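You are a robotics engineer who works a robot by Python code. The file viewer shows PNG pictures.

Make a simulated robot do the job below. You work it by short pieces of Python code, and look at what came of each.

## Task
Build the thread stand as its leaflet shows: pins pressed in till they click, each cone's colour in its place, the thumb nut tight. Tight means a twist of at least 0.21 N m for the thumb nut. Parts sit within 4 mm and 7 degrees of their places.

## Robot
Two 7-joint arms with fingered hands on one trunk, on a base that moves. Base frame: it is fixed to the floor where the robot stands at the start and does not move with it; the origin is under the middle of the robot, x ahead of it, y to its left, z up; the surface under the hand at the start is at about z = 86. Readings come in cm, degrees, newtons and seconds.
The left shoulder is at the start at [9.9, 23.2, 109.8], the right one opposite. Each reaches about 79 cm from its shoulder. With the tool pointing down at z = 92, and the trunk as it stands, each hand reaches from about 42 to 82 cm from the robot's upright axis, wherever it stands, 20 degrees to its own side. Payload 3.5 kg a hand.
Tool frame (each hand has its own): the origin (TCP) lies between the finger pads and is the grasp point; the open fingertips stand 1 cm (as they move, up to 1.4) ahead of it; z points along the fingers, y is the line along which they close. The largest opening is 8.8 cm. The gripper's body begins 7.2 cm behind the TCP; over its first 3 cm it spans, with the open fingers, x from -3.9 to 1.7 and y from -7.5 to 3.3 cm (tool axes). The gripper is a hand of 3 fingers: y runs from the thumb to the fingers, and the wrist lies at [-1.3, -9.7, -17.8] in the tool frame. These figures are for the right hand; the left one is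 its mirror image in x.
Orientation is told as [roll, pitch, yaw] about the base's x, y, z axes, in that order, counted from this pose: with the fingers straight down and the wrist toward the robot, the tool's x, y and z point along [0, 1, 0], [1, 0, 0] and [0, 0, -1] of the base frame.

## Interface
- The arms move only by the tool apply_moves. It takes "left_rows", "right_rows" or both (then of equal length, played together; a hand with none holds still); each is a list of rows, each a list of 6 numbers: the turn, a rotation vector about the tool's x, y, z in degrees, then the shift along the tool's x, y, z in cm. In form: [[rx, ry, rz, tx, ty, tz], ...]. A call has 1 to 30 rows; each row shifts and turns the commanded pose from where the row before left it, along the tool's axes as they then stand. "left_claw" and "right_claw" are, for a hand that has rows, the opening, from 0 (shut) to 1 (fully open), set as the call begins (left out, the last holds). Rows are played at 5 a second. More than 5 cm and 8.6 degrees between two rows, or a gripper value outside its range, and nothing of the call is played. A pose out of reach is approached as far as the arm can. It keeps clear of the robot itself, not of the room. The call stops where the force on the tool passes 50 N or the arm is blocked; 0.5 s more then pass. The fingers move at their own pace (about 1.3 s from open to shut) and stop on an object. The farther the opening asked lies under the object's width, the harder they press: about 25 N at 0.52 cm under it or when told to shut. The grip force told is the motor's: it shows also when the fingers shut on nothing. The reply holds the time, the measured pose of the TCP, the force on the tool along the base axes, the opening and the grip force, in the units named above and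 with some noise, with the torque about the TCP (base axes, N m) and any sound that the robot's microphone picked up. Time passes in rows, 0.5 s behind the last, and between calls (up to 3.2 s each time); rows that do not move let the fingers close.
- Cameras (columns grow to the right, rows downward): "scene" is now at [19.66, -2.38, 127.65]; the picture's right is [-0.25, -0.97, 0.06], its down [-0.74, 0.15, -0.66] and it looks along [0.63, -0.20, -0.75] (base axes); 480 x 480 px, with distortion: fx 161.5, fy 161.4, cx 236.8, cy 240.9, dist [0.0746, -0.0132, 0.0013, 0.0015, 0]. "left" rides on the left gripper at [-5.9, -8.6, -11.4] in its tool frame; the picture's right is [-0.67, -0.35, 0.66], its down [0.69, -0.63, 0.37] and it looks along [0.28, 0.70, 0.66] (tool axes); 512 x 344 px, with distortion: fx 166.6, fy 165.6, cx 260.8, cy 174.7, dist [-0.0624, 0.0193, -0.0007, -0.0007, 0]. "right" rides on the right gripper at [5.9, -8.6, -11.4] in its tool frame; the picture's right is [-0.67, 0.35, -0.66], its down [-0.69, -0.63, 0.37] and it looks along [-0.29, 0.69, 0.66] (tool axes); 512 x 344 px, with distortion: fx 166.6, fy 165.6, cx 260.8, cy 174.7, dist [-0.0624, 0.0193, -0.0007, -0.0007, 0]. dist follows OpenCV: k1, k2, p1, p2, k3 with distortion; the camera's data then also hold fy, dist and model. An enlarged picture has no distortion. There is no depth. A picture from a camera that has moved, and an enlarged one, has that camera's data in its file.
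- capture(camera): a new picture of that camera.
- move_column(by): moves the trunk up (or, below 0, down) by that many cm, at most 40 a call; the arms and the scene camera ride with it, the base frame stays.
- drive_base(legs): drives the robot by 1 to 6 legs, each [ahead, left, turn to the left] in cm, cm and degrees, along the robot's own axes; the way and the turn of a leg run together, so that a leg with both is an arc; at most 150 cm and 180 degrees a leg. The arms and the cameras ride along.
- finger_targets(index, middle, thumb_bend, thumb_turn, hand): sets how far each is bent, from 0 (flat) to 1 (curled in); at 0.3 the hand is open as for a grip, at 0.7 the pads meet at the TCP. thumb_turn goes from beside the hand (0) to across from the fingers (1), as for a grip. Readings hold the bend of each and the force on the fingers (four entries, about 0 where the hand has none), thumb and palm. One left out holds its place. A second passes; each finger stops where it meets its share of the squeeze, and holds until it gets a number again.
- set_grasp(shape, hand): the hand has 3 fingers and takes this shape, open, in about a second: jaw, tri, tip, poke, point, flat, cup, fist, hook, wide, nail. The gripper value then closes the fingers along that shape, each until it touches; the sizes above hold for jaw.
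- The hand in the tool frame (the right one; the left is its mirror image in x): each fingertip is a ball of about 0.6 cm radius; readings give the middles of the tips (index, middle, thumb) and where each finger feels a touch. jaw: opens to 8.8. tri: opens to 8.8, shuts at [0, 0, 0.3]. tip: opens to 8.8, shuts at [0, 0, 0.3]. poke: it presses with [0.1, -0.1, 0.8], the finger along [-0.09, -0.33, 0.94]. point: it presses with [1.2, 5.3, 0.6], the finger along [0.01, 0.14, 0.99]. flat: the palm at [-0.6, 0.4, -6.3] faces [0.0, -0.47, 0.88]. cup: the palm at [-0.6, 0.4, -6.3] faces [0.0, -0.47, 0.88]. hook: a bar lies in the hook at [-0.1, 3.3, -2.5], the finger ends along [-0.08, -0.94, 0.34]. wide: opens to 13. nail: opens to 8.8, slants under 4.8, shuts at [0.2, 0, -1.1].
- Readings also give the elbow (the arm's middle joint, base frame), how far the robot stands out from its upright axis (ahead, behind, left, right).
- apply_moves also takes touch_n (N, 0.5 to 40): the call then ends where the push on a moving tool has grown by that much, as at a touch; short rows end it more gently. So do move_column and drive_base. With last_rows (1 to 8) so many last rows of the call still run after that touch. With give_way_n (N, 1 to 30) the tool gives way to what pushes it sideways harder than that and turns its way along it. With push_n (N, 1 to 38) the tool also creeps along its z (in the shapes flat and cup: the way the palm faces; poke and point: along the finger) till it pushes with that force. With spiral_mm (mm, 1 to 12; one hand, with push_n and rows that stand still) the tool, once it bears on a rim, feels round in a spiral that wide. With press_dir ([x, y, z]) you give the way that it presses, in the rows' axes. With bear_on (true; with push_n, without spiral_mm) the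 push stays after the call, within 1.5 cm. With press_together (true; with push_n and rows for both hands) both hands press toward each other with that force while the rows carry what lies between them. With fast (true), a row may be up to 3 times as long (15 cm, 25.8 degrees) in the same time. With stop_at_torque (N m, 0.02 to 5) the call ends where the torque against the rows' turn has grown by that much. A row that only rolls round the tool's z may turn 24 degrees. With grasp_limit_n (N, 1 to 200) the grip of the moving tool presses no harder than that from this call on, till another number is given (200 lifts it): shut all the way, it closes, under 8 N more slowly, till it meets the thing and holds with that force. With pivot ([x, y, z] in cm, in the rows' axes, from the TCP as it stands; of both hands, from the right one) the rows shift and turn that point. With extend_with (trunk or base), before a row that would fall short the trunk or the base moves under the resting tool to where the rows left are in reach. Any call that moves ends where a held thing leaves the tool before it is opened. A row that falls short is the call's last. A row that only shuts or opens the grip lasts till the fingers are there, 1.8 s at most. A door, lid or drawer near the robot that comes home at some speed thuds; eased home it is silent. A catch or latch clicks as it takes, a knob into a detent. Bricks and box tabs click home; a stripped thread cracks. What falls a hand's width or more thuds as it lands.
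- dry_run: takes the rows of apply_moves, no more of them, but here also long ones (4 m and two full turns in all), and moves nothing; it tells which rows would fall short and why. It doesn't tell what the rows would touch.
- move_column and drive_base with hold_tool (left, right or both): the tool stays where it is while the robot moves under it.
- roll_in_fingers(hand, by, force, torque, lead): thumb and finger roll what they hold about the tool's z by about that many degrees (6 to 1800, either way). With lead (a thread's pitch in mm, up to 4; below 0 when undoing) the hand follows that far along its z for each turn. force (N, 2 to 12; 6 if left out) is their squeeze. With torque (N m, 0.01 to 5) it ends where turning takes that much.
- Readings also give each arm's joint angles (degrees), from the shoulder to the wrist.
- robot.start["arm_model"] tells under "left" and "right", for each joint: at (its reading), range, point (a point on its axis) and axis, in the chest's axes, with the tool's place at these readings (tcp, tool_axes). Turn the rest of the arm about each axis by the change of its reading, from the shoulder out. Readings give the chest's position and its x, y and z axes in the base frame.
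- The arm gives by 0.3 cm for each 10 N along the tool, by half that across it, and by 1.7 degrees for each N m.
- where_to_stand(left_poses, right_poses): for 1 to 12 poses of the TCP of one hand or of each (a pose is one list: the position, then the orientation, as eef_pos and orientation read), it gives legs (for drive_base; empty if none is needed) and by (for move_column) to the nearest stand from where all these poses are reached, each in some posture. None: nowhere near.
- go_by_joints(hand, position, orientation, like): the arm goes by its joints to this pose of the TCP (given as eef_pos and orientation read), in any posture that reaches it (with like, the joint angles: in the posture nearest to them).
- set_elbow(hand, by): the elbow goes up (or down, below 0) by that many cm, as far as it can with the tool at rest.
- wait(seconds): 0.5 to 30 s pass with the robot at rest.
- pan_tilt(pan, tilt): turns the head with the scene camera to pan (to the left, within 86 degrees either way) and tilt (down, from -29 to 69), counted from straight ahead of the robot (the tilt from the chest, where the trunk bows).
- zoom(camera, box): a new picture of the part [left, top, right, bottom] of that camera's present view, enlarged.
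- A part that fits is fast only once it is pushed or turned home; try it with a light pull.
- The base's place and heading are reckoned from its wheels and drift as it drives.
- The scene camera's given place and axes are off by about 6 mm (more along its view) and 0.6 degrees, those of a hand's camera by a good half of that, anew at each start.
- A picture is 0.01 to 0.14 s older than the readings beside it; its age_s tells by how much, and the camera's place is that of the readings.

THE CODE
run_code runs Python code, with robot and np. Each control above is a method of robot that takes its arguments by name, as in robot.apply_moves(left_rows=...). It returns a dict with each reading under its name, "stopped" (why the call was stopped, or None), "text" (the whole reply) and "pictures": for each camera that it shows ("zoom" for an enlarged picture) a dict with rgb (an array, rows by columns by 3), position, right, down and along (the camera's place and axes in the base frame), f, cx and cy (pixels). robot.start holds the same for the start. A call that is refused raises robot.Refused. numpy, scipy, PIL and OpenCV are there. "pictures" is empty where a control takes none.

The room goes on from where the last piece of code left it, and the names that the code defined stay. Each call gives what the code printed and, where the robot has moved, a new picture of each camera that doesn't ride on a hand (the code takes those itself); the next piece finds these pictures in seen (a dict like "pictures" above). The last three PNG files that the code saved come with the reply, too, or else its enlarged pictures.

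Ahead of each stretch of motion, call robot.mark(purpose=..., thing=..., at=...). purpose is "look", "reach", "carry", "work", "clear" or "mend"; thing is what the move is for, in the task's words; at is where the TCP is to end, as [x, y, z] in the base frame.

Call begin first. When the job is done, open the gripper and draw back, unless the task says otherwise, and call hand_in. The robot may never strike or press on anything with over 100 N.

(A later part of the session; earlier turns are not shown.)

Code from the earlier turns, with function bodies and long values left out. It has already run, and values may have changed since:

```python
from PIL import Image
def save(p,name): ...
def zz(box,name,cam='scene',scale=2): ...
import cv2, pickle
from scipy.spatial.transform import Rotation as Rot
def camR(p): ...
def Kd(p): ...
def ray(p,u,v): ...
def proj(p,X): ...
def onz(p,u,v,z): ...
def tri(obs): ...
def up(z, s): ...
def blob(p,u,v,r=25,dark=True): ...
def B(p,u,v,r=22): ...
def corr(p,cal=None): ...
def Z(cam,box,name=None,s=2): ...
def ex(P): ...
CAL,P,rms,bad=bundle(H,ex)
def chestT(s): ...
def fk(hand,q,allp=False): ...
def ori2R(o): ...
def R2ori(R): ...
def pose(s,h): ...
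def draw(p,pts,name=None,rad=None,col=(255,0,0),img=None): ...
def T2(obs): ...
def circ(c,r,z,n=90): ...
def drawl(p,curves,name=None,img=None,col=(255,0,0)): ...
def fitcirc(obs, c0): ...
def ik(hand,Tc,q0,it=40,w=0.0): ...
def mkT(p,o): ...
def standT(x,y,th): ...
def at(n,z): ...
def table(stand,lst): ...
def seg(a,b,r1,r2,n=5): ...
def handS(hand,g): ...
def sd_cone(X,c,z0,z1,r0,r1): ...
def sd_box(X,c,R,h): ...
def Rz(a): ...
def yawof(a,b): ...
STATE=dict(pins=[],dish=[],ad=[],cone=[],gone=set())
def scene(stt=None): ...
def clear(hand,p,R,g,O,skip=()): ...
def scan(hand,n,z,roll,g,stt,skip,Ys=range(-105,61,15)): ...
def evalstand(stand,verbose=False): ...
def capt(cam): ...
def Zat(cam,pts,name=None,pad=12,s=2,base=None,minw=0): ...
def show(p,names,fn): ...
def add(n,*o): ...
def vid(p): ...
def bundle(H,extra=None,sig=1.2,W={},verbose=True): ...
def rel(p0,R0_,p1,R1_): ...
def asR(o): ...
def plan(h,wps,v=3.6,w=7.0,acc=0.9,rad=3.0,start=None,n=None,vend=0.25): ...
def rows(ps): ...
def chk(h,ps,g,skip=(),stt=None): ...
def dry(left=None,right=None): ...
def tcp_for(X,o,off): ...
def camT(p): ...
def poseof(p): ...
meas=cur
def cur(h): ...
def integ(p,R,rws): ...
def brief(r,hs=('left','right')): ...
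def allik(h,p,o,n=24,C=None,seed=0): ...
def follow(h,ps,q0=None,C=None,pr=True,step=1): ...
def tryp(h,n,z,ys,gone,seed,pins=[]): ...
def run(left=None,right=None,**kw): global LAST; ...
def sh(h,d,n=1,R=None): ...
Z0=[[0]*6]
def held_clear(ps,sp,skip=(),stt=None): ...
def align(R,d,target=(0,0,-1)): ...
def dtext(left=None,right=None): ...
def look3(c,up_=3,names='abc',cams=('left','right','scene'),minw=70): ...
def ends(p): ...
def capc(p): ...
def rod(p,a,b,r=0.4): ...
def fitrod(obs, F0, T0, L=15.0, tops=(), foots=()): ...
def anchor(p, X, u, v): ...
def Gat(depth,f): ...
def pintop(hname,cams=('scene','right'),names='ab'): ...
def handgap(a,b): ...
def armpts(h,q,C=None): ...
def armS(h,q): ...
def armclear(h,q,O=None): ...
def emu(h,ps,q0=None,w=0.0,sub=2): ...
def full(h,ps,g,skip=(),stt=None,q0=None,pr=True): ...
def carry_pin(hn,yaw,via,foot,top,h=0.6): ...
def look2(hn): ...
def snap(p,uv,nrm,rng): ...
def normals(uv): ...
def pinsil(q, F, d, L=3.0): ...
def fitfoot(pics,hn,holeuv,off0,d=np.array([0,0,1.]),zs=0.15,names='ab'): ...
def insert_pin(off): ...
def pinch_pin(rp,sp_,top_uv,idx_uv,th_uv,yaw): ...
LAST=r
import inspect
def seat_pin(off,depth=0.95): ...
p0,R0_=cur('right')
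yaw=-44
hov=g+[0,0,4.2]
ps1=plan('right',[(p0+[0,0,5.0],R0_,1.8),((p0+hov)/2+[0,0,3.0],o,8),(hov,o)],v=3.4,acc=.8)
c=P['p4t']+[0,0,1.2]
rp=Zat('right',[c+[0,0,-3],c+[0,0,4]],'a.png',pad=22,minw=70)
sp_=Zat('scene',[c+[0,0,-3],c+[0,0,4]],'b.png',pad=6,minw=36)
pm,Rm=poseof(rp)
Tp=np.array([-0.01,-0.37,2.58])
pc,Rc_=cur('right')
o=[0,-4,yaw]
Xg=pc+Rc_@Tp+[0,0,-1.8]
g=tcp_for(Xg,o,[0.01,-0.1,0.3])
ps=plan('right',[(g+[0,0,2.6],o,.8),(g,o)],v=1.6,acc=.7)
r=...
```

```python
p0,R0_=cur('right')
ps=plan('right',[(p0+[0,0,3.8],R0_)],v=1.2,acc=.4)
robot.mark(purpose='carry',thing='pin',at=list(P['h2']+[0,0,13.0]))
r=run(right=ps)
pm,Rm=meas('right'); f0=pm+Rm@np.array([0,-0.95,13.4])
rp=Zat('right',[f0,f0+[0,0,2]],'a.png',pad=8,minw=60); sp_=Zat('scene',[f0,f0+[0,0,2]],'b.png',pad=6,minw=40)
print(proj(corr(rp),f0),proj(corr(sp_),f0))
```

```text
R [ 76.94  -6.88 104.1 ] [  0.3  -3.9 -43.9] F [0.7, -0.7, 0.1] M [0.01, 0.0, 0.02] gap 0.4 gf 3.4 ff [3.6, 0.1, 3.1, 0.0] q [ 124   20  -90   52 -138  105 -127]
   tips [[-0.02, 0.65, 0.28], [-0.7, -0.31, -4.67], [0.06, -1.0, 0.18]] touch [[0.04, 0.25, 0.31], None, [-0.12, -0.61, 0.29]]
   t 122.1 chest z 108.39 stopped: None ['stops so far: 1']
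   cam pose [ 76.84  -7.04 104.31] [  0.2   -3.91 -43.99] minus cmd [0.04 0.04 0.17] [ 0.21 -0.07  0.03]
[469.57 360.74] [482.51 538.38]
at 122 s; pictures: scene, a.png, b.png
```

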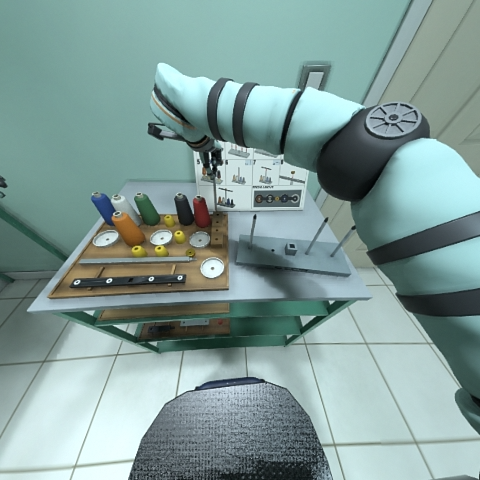

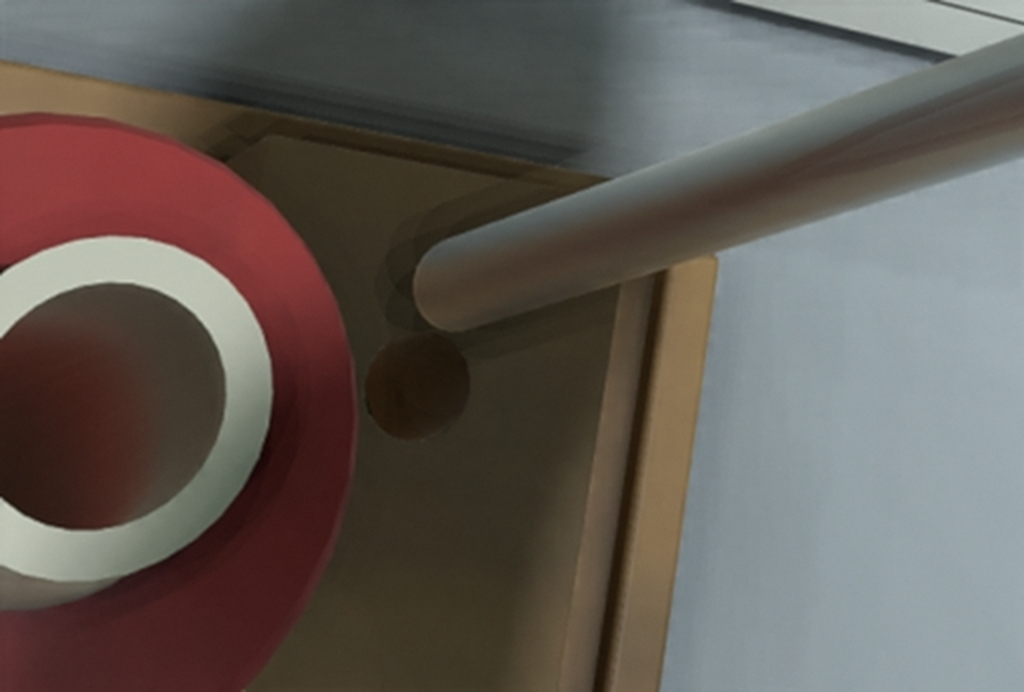

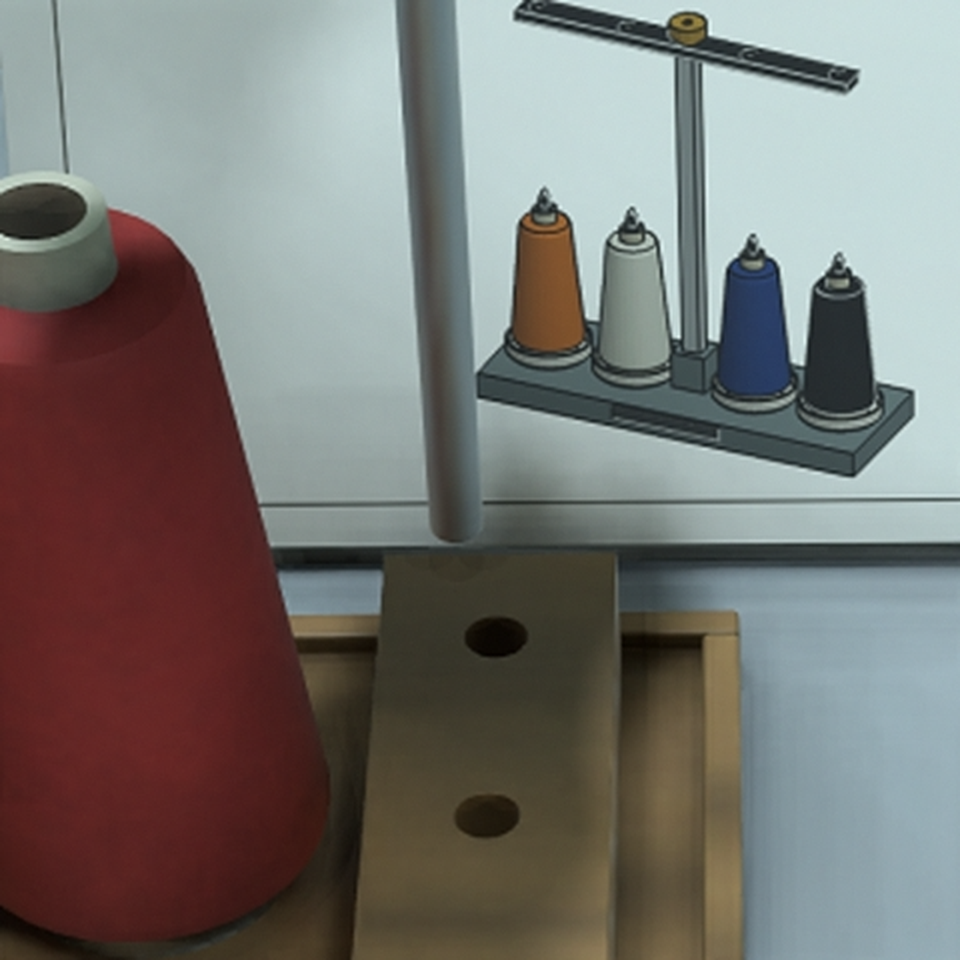

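```python
pm,Rm=poseof(rp)
X,e=T2([(rp,457,285),(sp_,457,527)]); foot=Rm.T@(X-pm); print(X,e,foot)
grip=np.array([-0.03,-0.17,0.3]); d=(foot-grip)/np.linalg.norm(foot-grip); top=grip-d*1.8
print(top, np.linalg.norm(foot-top))
s3=Zat('scene',[P['h3'],P['h3']+[0,0,15],P['h4'],P['h4']+[0,0,15],P['h1']+[0,0,15],P['h1']],'a.png',pad=10)
for yaw in (-40,-48):
    ps,hov=carry_pin('h2',yaw,[66.5,-15.5],foot,top); print(hov)
```

```text
[77.5  -6.87 90.73] [0.13, 0.13] [ 0.53 -0.58 13.57]
[-0.11 -0.11 -1.5 ] 15.089596837783818
right rows 14 hand ((1.2, 'p4', 24), 0) arm ((11.8, 'pin@h1'), 7) joint margin (22, 4, 13) ikerr 0.0 end q [ 125   65  -89  122 -139  113 -112]
[-0.7, -0.5, 0.7, 1.5, 2.9, 3.0, 3.0, 2.4, 1.9, 1.8, 1.8, 1.7, 1.4, 0.7, 0.2] every row is in reach
[ 56.2  -18.86 102.41]
right rows 14 hand ((1.2, 'p4', 24), 0) arm ((11.8, 'pin@h1'), 8) joint margin (24, 4, 14) ikerr 0.0 end q [ 126   63  -91  120 -139  118 -108]
[-0.7, -0.5, 0.7, 1.5, 2.9, 3.0, 3.0, 2.4, 1.9, 1.8, 1.8, 1.7, 1.4, 0.7, 0.2] every row is in reach
[ 56.19 -18.88 102.41]
at 122 s; pictures: scene, a.png
```

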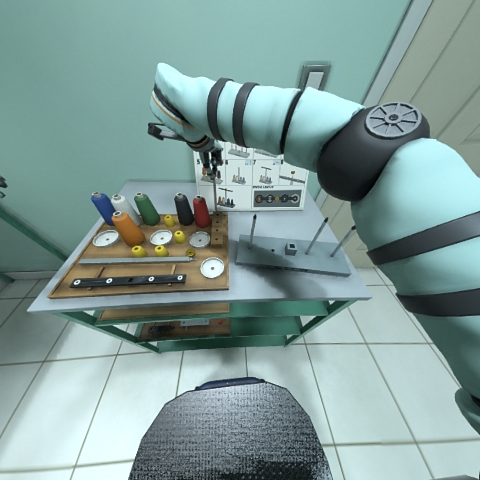

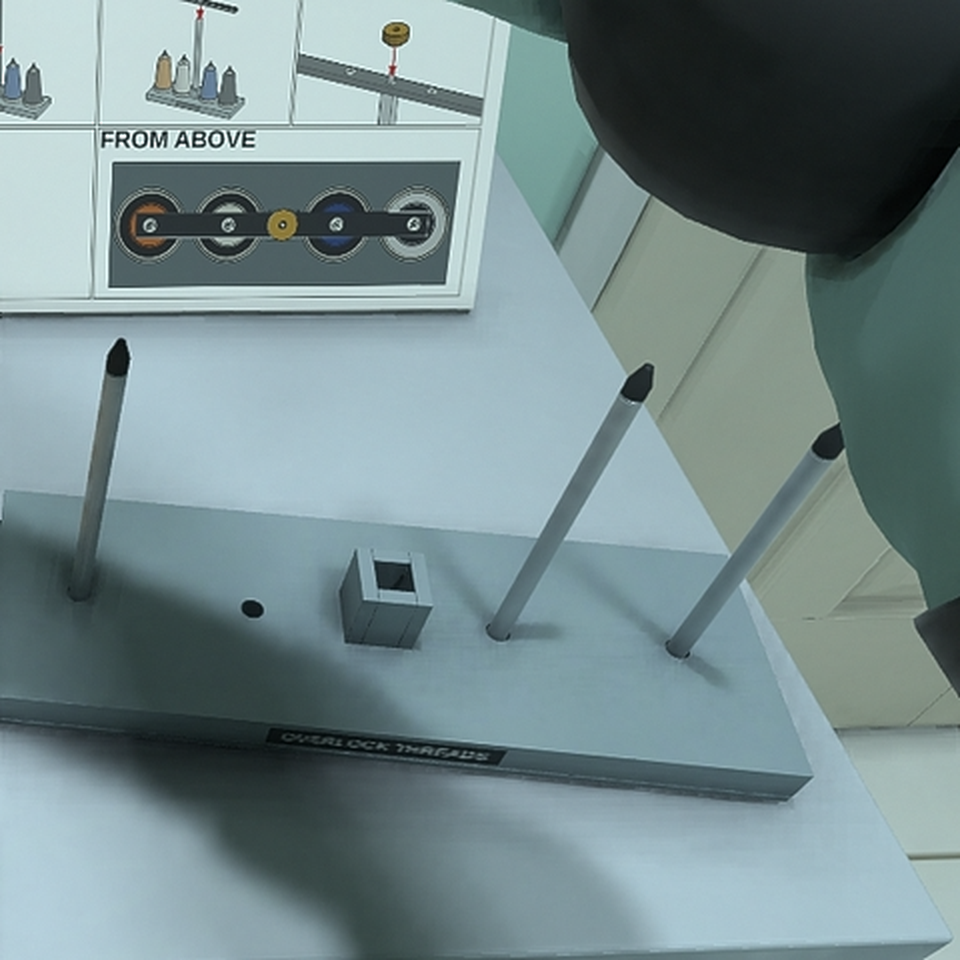

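```python
STATE['gone'].add('p4')
ps,hov=carry_pin('h2',-44,[66.5,-15.5],foot,top)
robot.mark(purpose='carry',thing='pin',at=list(hov))
r=run(right=ps)
ra,sa=look2('h2'); print(proj(corr(ra),P['h2']),proj(corr(sa),P['h2']))
```

```text
right rows 14 hand ((3.5, 'pin@h1', 26), 9) arm ((11.8, 'pin@h1'), 7) joint margin (23, 4, 14) ikerr 0.0 end q [ 125   64  -90  121 -139  115 -110]
[1.2, 1.2, 1.2, 1.5, 2.9, 3.0, 3.0, 2.3, 1.9, 1.8, 1.8, 1.7, 1.4, 0.7, 0.2] every row is in reach
R [ 56.17 -18.93 102.3 ] [ -2.4  -1.8 -43.9] F [0.0, 1.0, -0.3] M [0.01, 0.01, -0.02] gap 0.44 gf 2.7 ff [3.1, 0.1, 2.8, 0.0] q [ 126   64  -91  121 -138  115 -109]
   tips [[-0.02, 0.65, 0.28], [-0.71, -0.17, -4.55], [0.11, -1.02, 0.17]] touch [[0.01, 0.2, 0.27], None, [-0.02, -0.48, 0.26]]
   t 125.4 chest z 108.22 stopped: None ['stops so far: 1']
   cam pose [ 56.06 -19.   102.45] [ -2.39  -1.9  -43.83] minus cmd [-0.14 -0.13  0.04] [-0.08 -0.12  0.08]
[458.58 358.53] [475.02 542.14]
at 125 s; pictures: scene, a.png, b.png
```

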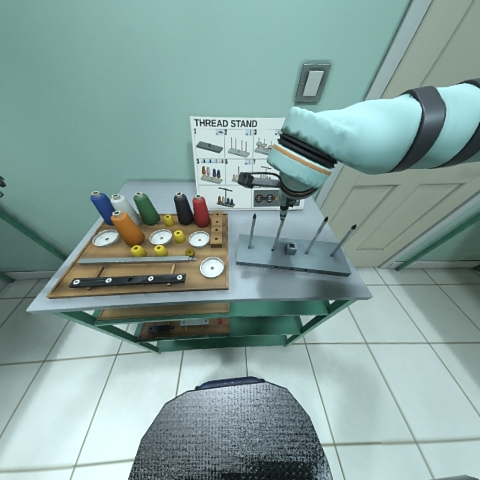

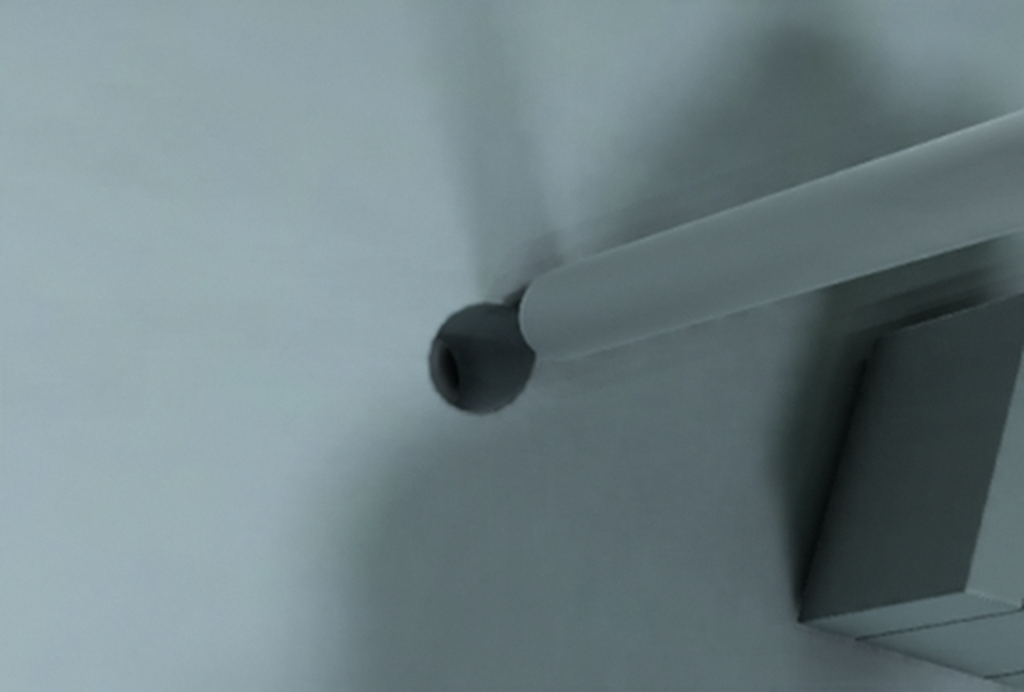

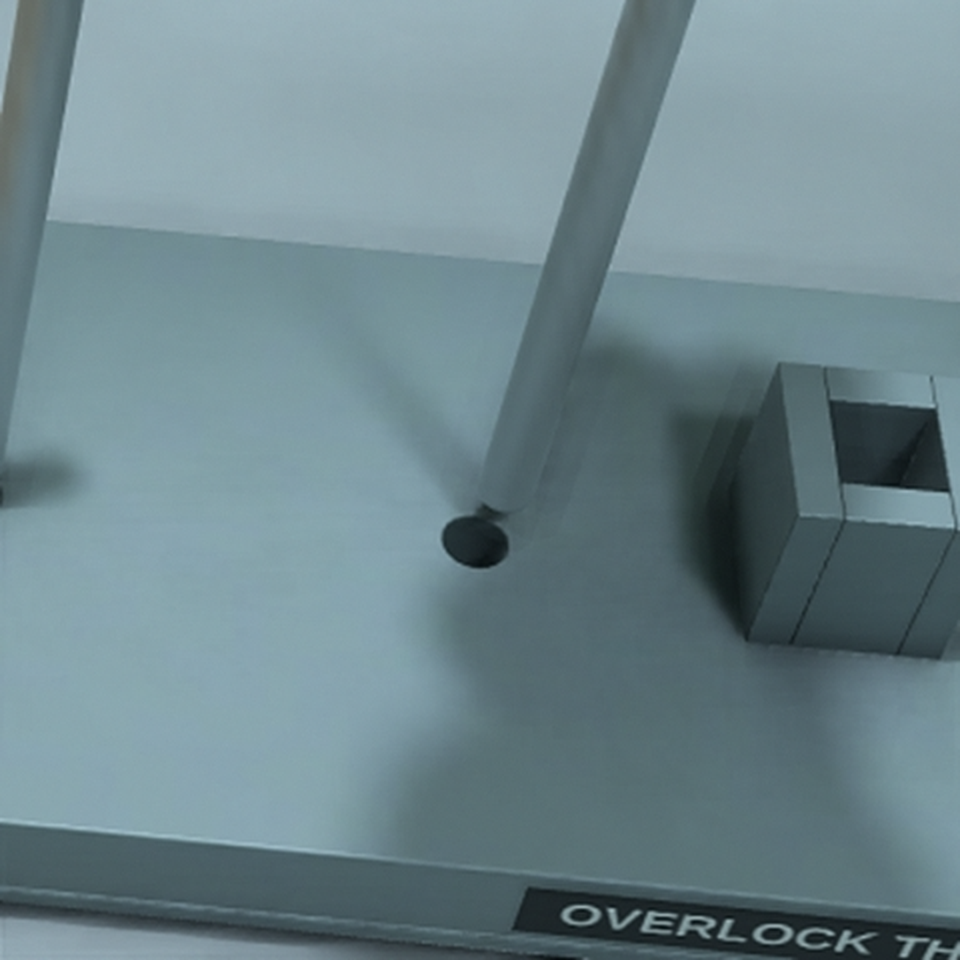

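```python
hu=[(482,358),(475,542)]
s_=[np.array(h)-proj(corr(p),P['h2']) for p,h in zip((ra,sa),hu)]
X,e=T2([(ra,*(np.array([562,317])-s_[0])),(sa,*(np.array([508,493])-s_[1]))]); print(X-P['h2'],e)
o0=X-P['h2']; o0[2]=(o0[2]+0.55)/2
off=fitfoot([ra,sa],'h2',hu,o0); print(off)
```

```text
[ 0.18 -0.45  0.71] [0.02, 0.02]
[ 0.19 -0.43  0.68]
at 125 s; pictures: c.png
```

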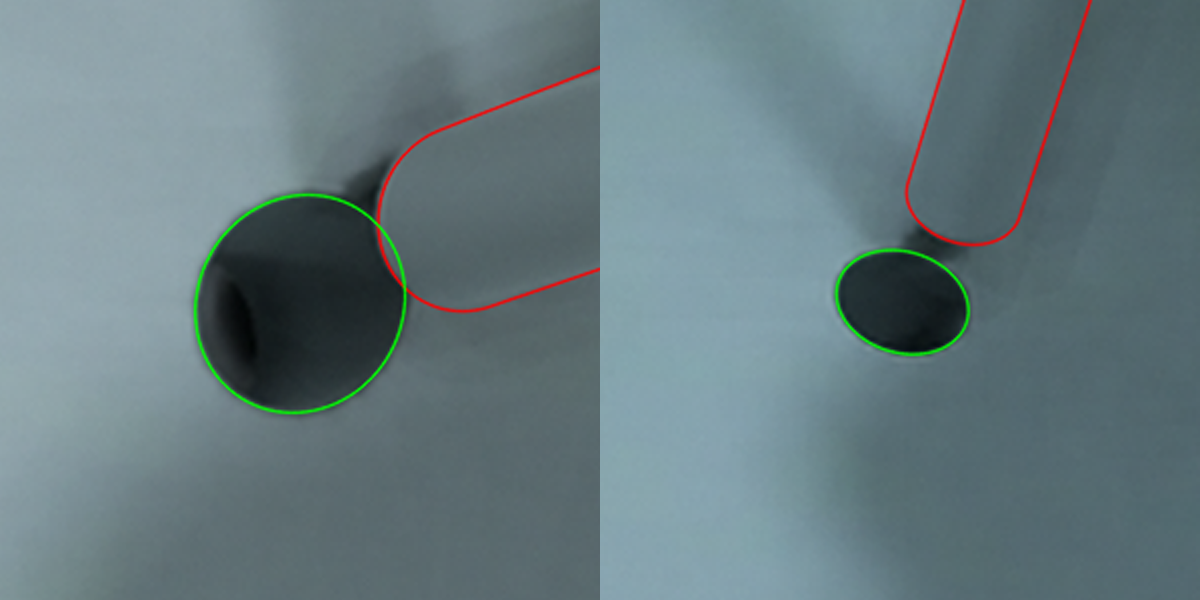

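```python
ra2,sa2=look2('h2')
hu2=[]
for p,p2,h in zip((ra,sa),(ra2,sa2),hu):
    # locate the hole by template match
    g1=cv2.cvtColor(p['rgb'],cv2.COLOR_RGB2GRAY); g2=cv2.cvtColor(p2['rgb'],cv2.COLOR_RGB2GRAY)
    t=g1[h[1]-70:h[1]+70,h[0]-70:h[0]+70]; m=cv2.matchTemplate(g2,t,cv2.TM_CCOEFF_NORMED); _,_,_,l=cv2.minMaxLoc(m); hu2.append((l[0]+70,l[1]+70))
off2=fitfoot([ra2,sa2],'h2',hu2,off); print(hu2,off2)
if np.linalg.norm((off2-off)[:2])<0.06:
    offm=(off+off2)/2
    p0,R0_=cur('right'); a=p0+[-offm[0],-offm[1],-(offm[2]-0.25)]; b=a+[0,0,-1.2]
    robot.mark(purpose='carry',thing='pin',at=list(b))
    r=run(right=rows([(p0,R0_),((p0+a)/2,R0_),(a,R0_)])+Z0+sh('right',[0,0,-0.45],3)+sh('right',[0,0,-0.75],3),touch_n=3)
    print(p0)
    ra,sa=look2('h2')
```

```text
[(482, 358), (475, 542)] [ 0.19 -0.42  0.69]
R [ 56.13 -18.39 101.71] [ -2.4  -1.8 -43.8] F [0.3, -0.2, 0.2] M [-0.01, 0.0, 0.03] gap 0.51 gf 4.3 ff [0.1, 0.1, 0.1, 0.0] q [ 124   63  -90  122 -140  116 -108]
   tips [[0.18, 0.25, 0.14], [-0.71, -0.17, -4.55], [0.08, -0.67, 0.12]] touch None
   t 127.4 chest z 108.28 stopped: stopped in row 8 (right hand): the force on the tool changed by as much as was asked; the commanded pose now lies on the row's line, as far along as the tool got ['stops so far: 1', "stopped in row 8 (right hand): the force on the tool changed by as much as was asked; the commanded pose now lies on the row's line, as far along as the tool got"]
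   cam pose [ 55.98 -18.48 101.66] [ -2.42  -1.92 -43.83] minus cmd [-0.03 -0.03  0.89] [-0.1  -0.12  0.08]
[ 56.19 -18.88 102.41]
at 127 s; pictures: scene, c.png, a.png, b.png
```

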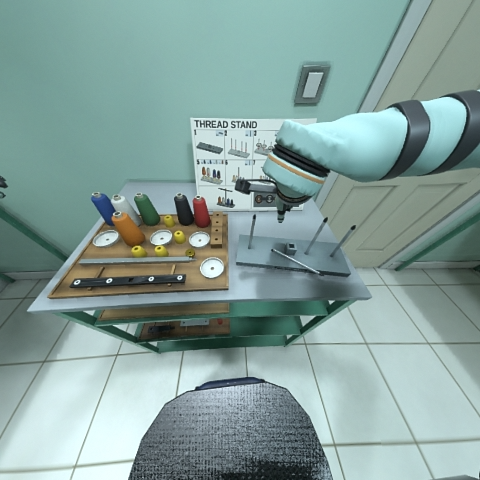

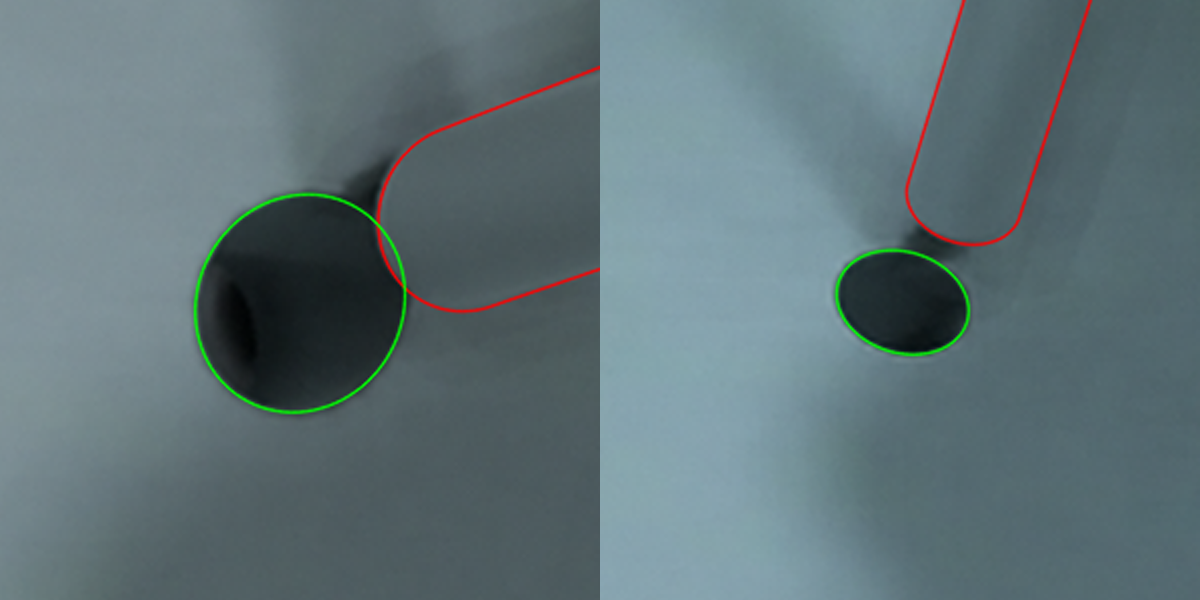

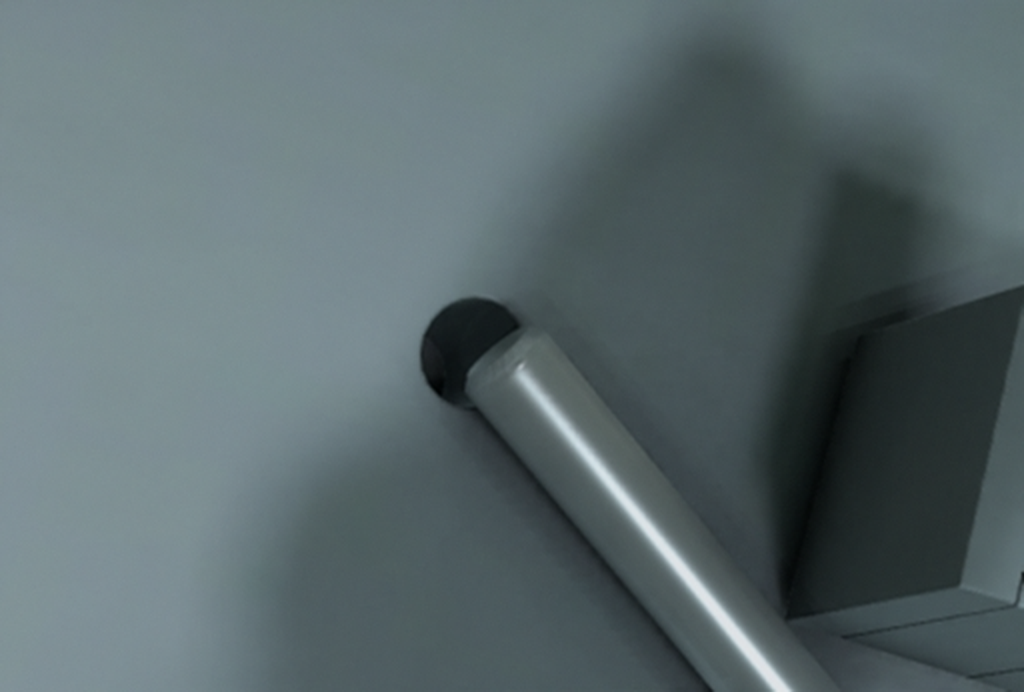

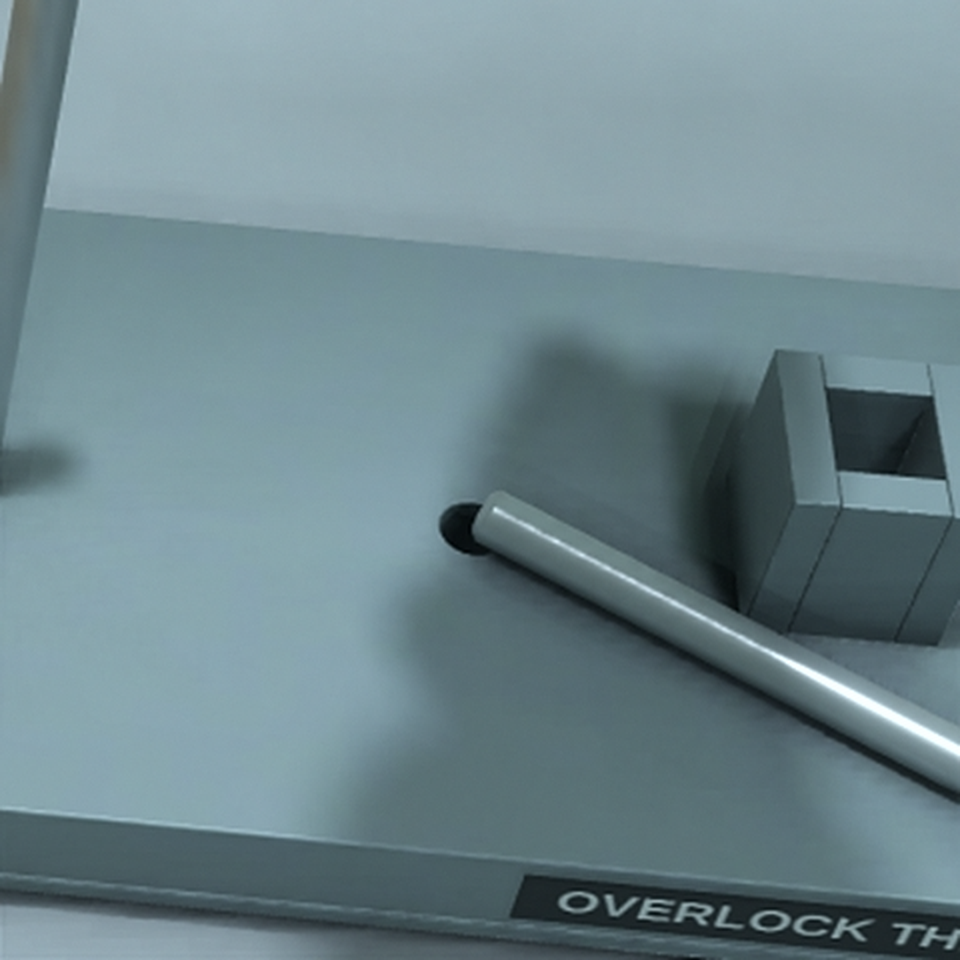

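```python
print(r['text'])
s1=Zat('scene',[P['h1'],P['h1']+[0,0,15],P['h4']+[0,0,15],P['cFR'],P['cFL']],'a.png',pad=10)
s2=Zat('scene',[P['h2'],[43,-29,88.6],P['h3']],'b.png',pad=8)
r1=capt('right'); Image.fromarray(cv2.resize(r1['rgb'],None,fx=2,fy=2,interpolation=cv2.INTER_CUBIC)).save('c.png')
```

```text
clock: 127.4
left_eef_pos: [72.07, 32.79, 108.19]
left_orientation: [-19.8, 0.4, 14.8]
left_force: [-0.4, 1.5, 0.3]
left_moment: [-0.03, -0.01, 0.01]
left_finger_gap: 2.64
left_finger_force: 0.1
left_shape: nail
left_bend: [0.69, 0.93, 0.5, 1.0]
left_finger forces: [0.1, 0.0, 0.0, 0.0, 0.0, 0.0]
left_fingertips: [[-0.05, 1.88, -1.08], [0.65, -0.3, -4.01], [-0.06, -1.96, -1.12]]
left_joint angles: [79.8, 109.4, -47.8, 113.3, 111.6, -78.8, 92.5]
left_elbow: [38.93, 55.24, 118.77]
right_eef_pos: [56.13, -18.39, 101.71]
right_orientation: [-2.4, -1.8, -43.8]
right_force: [0.3, -0.2, 0.2]
right_moment: [-0.01, 0.0, 0.03]
right_finger_gap: 0.51
right_finger_force: 4.3
right_shape: tip
right_bend: [0.71, 0.98, 0.67, 1.0]
right_finger forces: [0.1, 0.1, 0.0, 0.0, 0.1, 0.0]
right_fingertips: [[0.18, 0.25, 0.14], [-0.71, -0.17, -4.55], [0.08, -0.67, 0.12]]
right_joint angles: [124.4, 63.1, -89.8, 121.8, -140.2, 116.0, -108.4]
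right_elbow: [33.72, -36.22, 123.86]
right joints allow a turn about the tool's z of: [300.0, -70.0]
trunk travel left (down, up): [-16.5, 28.9]
robot x, y, heading: [12.54, 9.41, -15.3]
stands out: [55.7, 25.0, 59.3, 44.7]
chest position: [16.23, 8.0, 108.28]
chest axes: [[0.94, -0.2584, -0.2227], [0.2649, 0.9643, -0.0009], [0.215, -0.0581, 0.9749]]
head pan, tilt: [-4.9, 36.0]
stops so far: 1
stopped in row 8 (right hand): the force on the tool changed by as much as was asked; the commanded pose now lies on the row's line, as far along as the tool got
at 127 s; pictures: a.png, b.png, c.png
```

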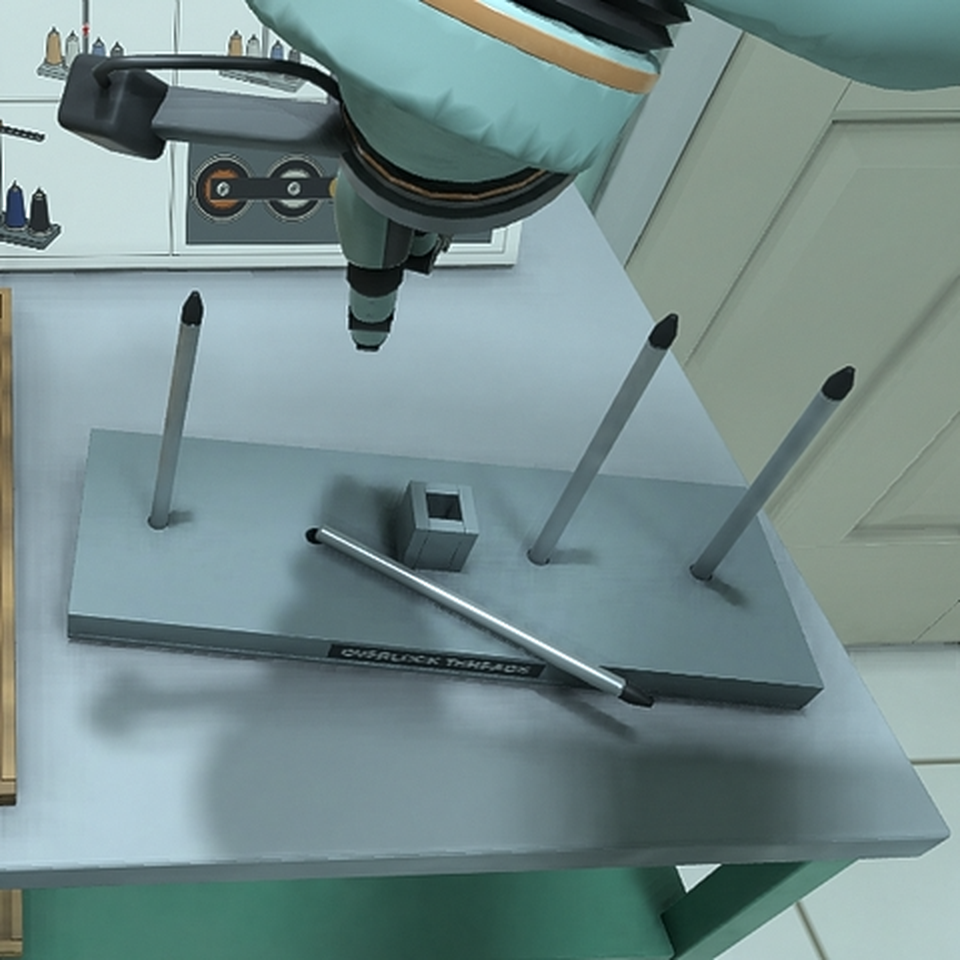

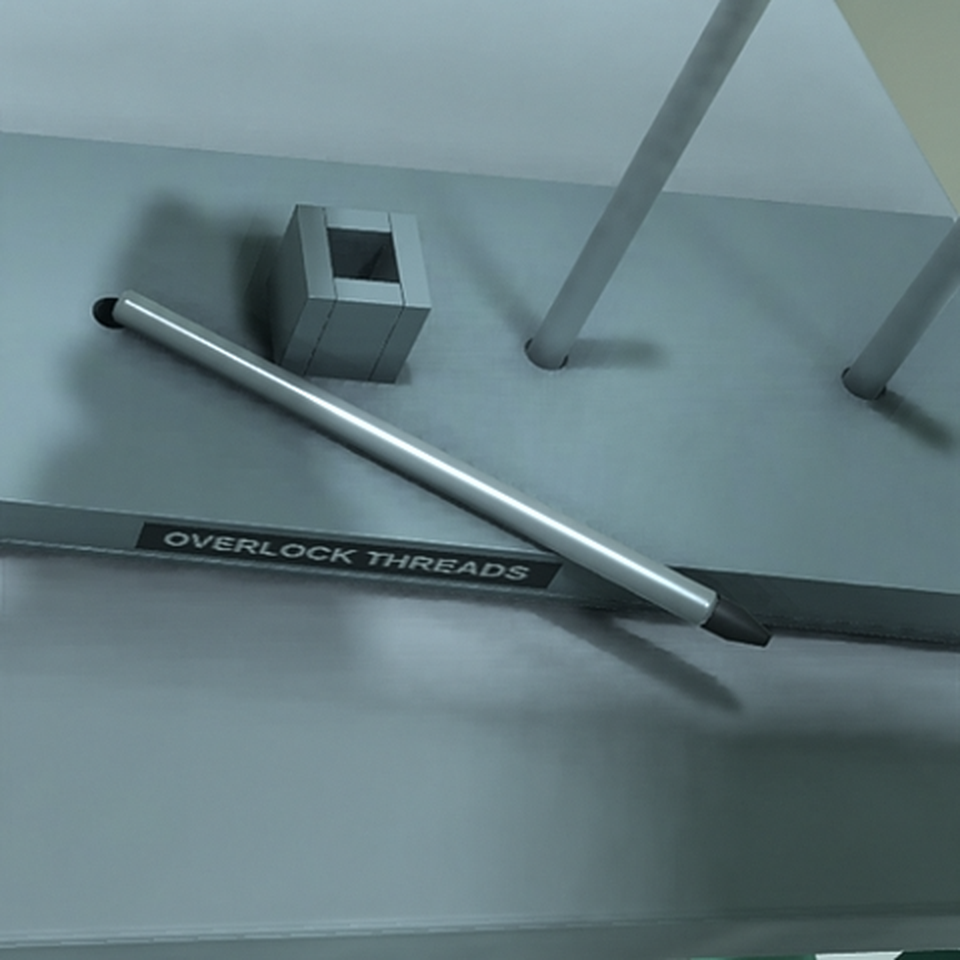

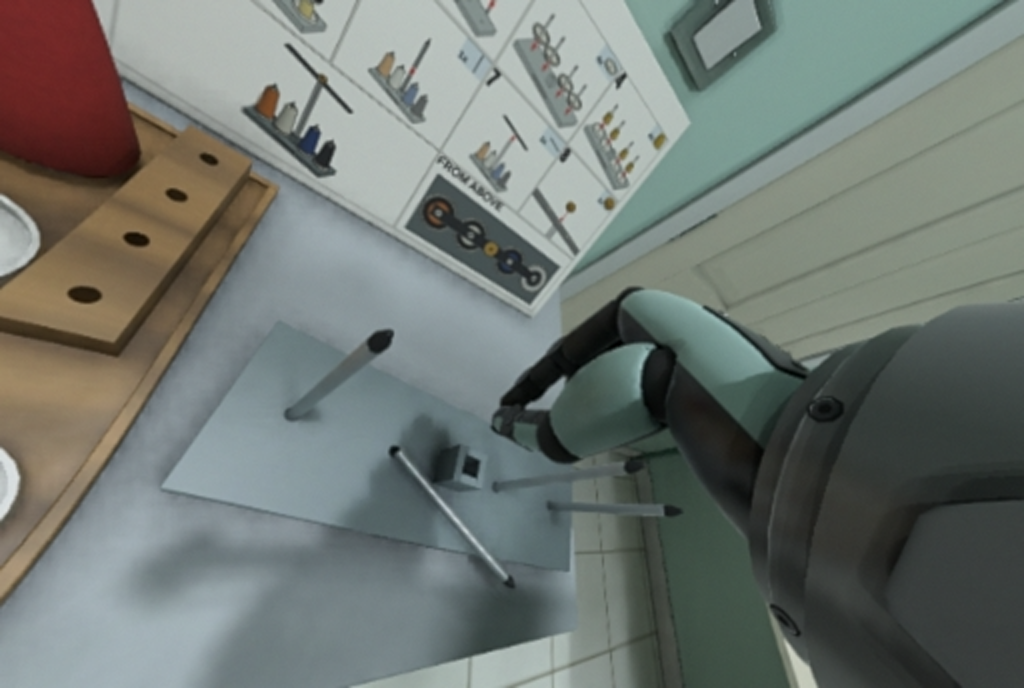

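```python
zc=P['h2'][2]+0.4
F=onz(corr(s2),121,306,zc); T=onz(corr(s2),769,638,zc); print(F,T,np.linalg.norm(T-F), yawof(F,T))
print('anchors',onz(corr(s2),110,312,88.22)-P['h2'],onz(corr(s2),547,353,88.22)-P['h3'],onz(corr(s2),864,383,88.22)-P['h4'])
r2=Zat('right',[P['h3']+[0,0,14],P['h4']+[0,0,14],P['h3'],P['h4'],T],'a.png',pad=14)
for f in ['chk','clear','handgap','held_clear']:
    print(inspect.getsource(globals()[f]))
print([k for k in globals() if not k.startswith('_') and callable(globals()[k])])
```

```text
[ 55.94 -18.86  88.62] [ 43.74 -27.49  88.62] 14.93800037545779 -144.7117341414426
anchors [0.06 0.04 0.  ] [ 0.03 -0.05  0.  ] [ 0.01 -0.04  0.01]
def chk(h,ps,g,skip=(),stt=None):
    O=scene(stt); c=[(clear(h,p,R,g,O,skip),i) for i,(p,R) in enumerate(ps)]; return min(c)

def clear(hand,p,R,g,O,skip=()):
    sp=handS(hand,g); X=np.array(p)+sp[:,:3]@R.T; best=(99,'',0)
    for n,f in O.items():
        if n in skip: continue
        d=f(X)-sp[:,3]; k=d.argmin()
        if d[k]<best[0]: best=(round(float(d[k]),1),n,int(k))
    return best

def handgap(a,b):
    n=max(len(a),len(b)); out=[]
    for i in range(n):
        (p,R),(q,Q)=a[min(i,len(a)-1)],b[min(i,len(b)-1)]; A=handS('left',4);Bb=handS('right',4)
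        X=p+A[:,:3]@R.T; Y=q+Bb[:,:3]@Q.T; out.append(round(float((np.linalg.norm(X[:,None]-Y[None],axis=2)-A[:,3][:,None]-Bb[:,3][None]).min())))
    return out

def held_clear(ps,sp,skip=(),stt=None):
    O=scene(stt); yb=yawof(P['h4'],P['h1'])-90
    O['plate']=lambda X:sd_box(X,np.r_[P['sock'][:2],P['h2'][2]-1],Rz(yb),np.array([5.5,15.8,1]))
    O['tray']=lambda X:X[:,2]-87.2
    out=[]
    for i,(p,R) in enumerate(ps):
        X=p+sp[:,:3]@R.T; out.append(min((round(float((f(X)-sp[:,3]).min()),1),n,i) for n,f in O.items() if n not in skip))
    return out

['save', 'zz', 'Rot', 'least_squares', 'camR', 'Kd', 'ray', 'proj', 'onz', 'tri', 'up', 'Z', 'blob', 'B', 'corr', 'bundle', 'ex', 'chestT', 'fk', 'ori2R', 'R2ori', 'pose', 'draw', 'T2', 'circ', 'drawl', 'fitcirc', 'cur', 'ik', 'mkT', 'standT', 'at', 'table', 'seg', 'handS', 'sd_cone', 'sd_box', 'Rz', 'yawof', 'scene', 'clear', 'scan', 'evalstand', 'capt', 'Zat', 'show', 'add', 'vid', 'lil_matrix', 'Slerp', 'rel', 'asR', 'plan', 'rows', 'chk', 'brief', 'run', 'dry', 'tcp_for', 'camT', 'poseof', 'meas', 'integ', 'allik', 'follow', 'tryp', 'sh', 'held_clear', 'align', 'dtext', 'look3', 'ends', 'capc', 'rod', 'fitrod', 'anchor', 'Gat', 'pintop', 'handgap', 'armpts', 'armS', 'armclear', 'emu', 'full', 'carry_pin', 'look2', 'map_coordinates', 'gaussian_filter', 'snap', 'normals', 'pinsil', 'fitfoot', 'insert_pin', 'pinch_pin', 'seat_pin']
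at 127 s; pictures: a.png
```

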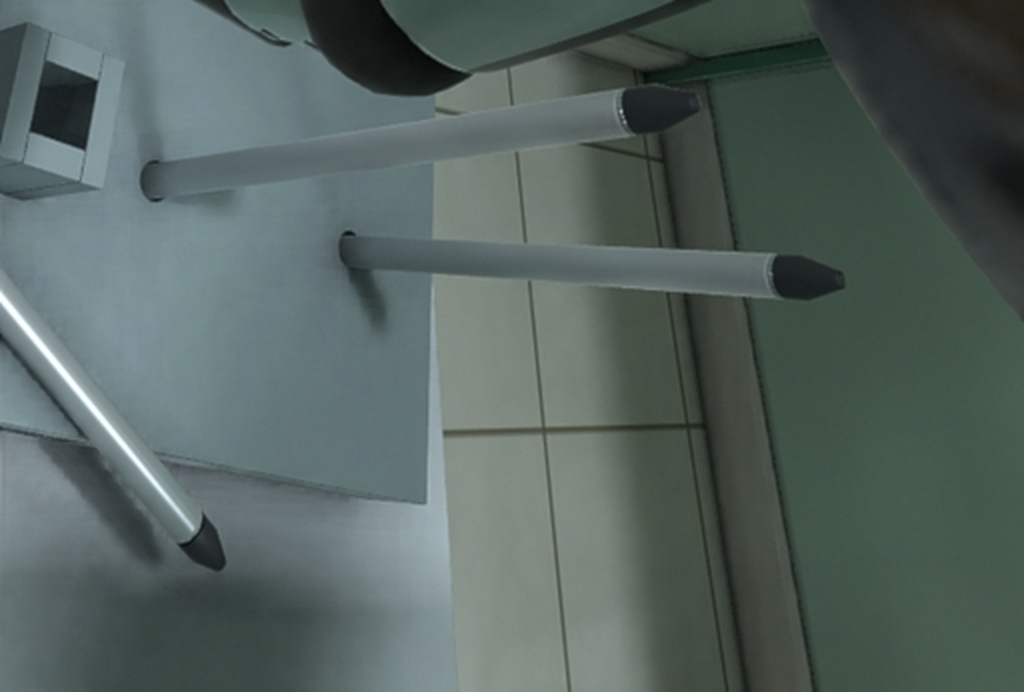

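```python
t3,e3=T2([(r2,696,102),(s1,673,316)]); t4,e4=T2([(r2,843,280),(s1,851,369)]); print(t3,e3,t3-P['h3'],t4,e4,t4-P['h4'])
print(T2([(r2,220,566),(s2,769,638)]))
def sd_seg(X,a,b,r):
    d=b-a; t=np.clip((X-a)@d/(d@d),0,1); return np.linalg.norm(X-a-t[:,None]*d,axis=1)-r
F=F-[0.04,0,0]; T=T-[0.03,-0.03,0]; dpin=(T-F)/np.linalg.norm(T-F)
stL=dict(STATE,pins=['h1'],extra={'lean3':lambda X:sd_seg(X,P['h3'],t3,.4),'lean4':lambda X:sd_seg(X,P['h4'],t4,.4)})
for name,st in (('leaning',stL),('upright',STATE)):
  O=scene(st)
  for s in (6.5,7.2,8):
    for pit in (0,-10,10):
        o=[0,pit,-54.7]; R=ori2R([0,0,-54.7])@Rot.from_euler('x',pit,degrees=True).as_matrix()
        g=tcp_for(F+dpin*s,R,[0,0,-0.9])
        print(name,s,pit,R2ori(R),clear('left',g,R,1.8,O),clear('left',g+[0,0,4],R,1.8,O))
```

```text
[ 51.74 -27.67 102.63] [0.04, 0.04] [ 0.06  0.12 14.41] [ 47.81 -32.2  102.21] [0.03, 0.03] [-0.74  2.07 14.  ]
(array([ 43.76, -27.55,  88.61]), [0.04, 0.04])
leaning 6.5 0 [  0.    0.  -54.7] (-0.9, 'socket', 14) (-0.4, 'socket', 12)
leaning 6.5 -10 [ -0.  -10.  -54.7] (-0.9, 'socket', 14) (-0.2, 'socket', 12)
leaning 6.5 10 [  0.   10.  -54.7] (-0.7, 'socket', 16) (-0.4, 'socket', 13)
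leaning 7.2 0 [  0.    0.  -54.7] (-0.3, 'socket', 13) (-0.0, 'socket', 12)
leaning 7.2 -10 [ -0.  -10.  -54.7] (-0.3, 'socket', 13) (0.0, 'socket', 12)
leaning 7.2 10 [  0.   10.  -54.7] (-0.5, 'lean3', 11) (-0.5, 'lean3', 11)
leaning 8 0 [  0.    0.  -54.7] (0.3, 'lean3', 6) (0.3, 'lean3', 6)
leaning 8 -10 [ -0.  -10.  -54.7] (0.5, 'socket', 13) (0.7, 'lean3', 6)
leaning 8 10 [  0.   10.  -54.7] (-0.4, 'lean3', 11) (-0.4, 'lean3', 11)
upright 6.5 0 [  0.    0.  -54.7] (-0.9, 'socket', 14) (-0.4, 'socket', 12)
upright 6.5 -10 [ -0.  -10.  -54.7] (-0.9, 'socket', 14) (-0.2, 'socket', 12)
upright 6.5 10 [  0.   10.  -54.7] (-0.7, 'socket', 16) (-0.4, 'socket', 13)
upright 7.2 0 [  0.    0.  -54.7] (-0.3, 'socket', 13) (-0.0, 'socket', 12)
upright 7.2 -10 [ -0.  -10.  -54.7] (-0.3, 'socket', 13) (0.0, 'socket', 12)
upright 7.2 10 [  0.   10.  -54.7] (-0.4, 'pin@h3', 11) (-0.4, 'pin@h3', 11)
upright 8 0 [  0.    0.  -54.7] (0.3, 'pin@h3', 6) (0.3, 'pin@h3', 6)
upright 8 -10 [ -0.  -10.  -54.7] (0.5, 'socket', 13) (0.7, 'pin@h3', 6)
upright 8 10 [  0.   10.  -54.7] (-0.4, 'pin@h3', 11) (-0.4, 'pin@h3', 11)
at 127 s; pictures: none, as the robot has not moved
```

```python
PALM=np.array([-0.5,0.8,-6.1])
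stL['extra']['lying']=lambda X:sd_seg(X,F,T,.4)
op=[0,-26,-30]
g3=tcp_for(t3,op,PALM); print(g3)
p0,R0_=cur('right')
ps=plan('right',[(g3+[0,0,7.5],[0,-18,-32],4),(g3+[0,0,1.2],op)],v=3.0,acc=.8)
full('right',ps,8.8,stt=stL); print([clear('right',p,R,8.8,scene(stL)) for p,R in ps]); print(dtext(right=ps))
g4=tcp_for(t4,op,PALM)
ps2=plan('right',[(g3+[0,0,2.5],op,1.5),(g4+[0,0,2.8],op,1.5),(g4+[0,0,1],op)],start=(g3-[0,0,1],ori2R(op)))
print([clear('right',p,R,8.8,scene(stL)) for p,R in ps2])
O=scene(STATE)
for s in (7.5,8,8.5,9,9.5,10,10.5,11,12):
    out=[]
    for pit in (0,-6,-12):
        R=ori2R([0,pit,-54.7]); g=tcp_for(F+dpin*s,R,[0,0,-0.9])
        out.append((clear('left',g,R,1.8,O)[:2],min(clear('left',g+[0,0,z],R,1.8,O)[:2] for z in (2,4,7,10))))
    print(s,out)
```

```text
[ 53.68 -28.21  96.8 ]
right rows 10 hand ((1.3, 'lean3', 32), 8) arm ((7.1, 'lean3'), 9) joint margin (0, 3, 10) ikerr 7.2 end q [ 153   71 -147  144 -164   83  -72]
[(5.8, 'pin@h1', 29), (6.4, 'pin@h1', 27), (6.7, 'lean3', 13), (5.9, 'lean3', 12), (5.2, 'lean3', 27), (3.3, 'lean3', 26), (2.1, 'lean3', 27), (1.5, 'lean3', 29), (1.3, 'lean3', 32), (1.4, 'lean3', 32), (1.3, 'lean3', 45)]
right hand would fall short: row 9, 10 (row 9: joint 3, 4, 5 at its end (1 is at the shoulder); short by 1.4 cm and 2.0 degrees; another posture of the arm reaches the last pose; with extend_with the robot looks for a place from which the rows are in reach)
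[(-0.8, 'lean3', 45), (0.0, 'lean3', 45), (1.4, 'lean3', 32), (1.4, 'lean3', 32), (2.0, 'lean3', 32), (2.0, 'lean4', 32), (1.5, 'lean4', 33), (1.5, 'lean4', 33), (1.1, 'lean4', 45)]
7.5 [((0.0, 'socket'), (-0.0, 'socket')), ((-0.0, 'socket'), (-0.0, 'socket')), ((-0.0, 'socket'), (-0.0, 'socket'))]
8 [((0.3, 'pin@h3'), (0.3, 'pin@h3')), ((0.5, 'socket'), (0.5, 'pin@h3')), ((0.5, 'socket'), (0.5, 'socket'))]
8.5 [((0.4, 'pin@h3'), (0.4, 'pin@h3')), ((0.6, 'pin@h3'), (0.6, 'pin@h3')), ((0.9, 'pin@h3'), (0.9, 'pin@h3'))]
9 [((0.3, 'pin@h3'), (0.3, 'pin@h3')), ((0.5, 'pin@h3'), (0.5, 'pin@h3')), ((0.7, 'pin@h3'), (0.7, 'pin@h3'))]
9.5 [((0.1, 'pin@h3'), (0.1, 'pin@h3')), ((0.3, 'pin@h3'), (0.3, 'pin@h3')), ((0.6, 'pin@h3'), (0.6, 'pin@h3'))]
10 [((0.1, 'pin@h3'), (0.1, 'pin@h3')), ((0.3, 'pin@h3'), (0.3, 'pin@h3')), ((0.6, 'pin@h3'), (0.6, 'pin@h3'))]
10.5 [((0.3, 'pin@h3'), (0.3, 'pin@h3')), ((0.5, 'pin@h3'), (0.5, 'pin@h3')), ((0.7, 'pin@h3'), (0.7, 'pin@h3'))]
11 [((0.6, 'pin@h3'), (0.6, 'pin@h3')), ((0.7, 'pin@h3'), (0.7, 'pin@h3')), ((0.9, 'pin@h3'), (0.9, 'pin@h3'))]
12 [((1.3, 'pin@h3'), (1.3, 'pin@h3')), ((1.5, 'pin@h3'), (1.5, 'pin@h3')), ((1.6, 'pin@h3'), (1.6, 'pin@h3'))]
at 127 s; pictures: scene
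```

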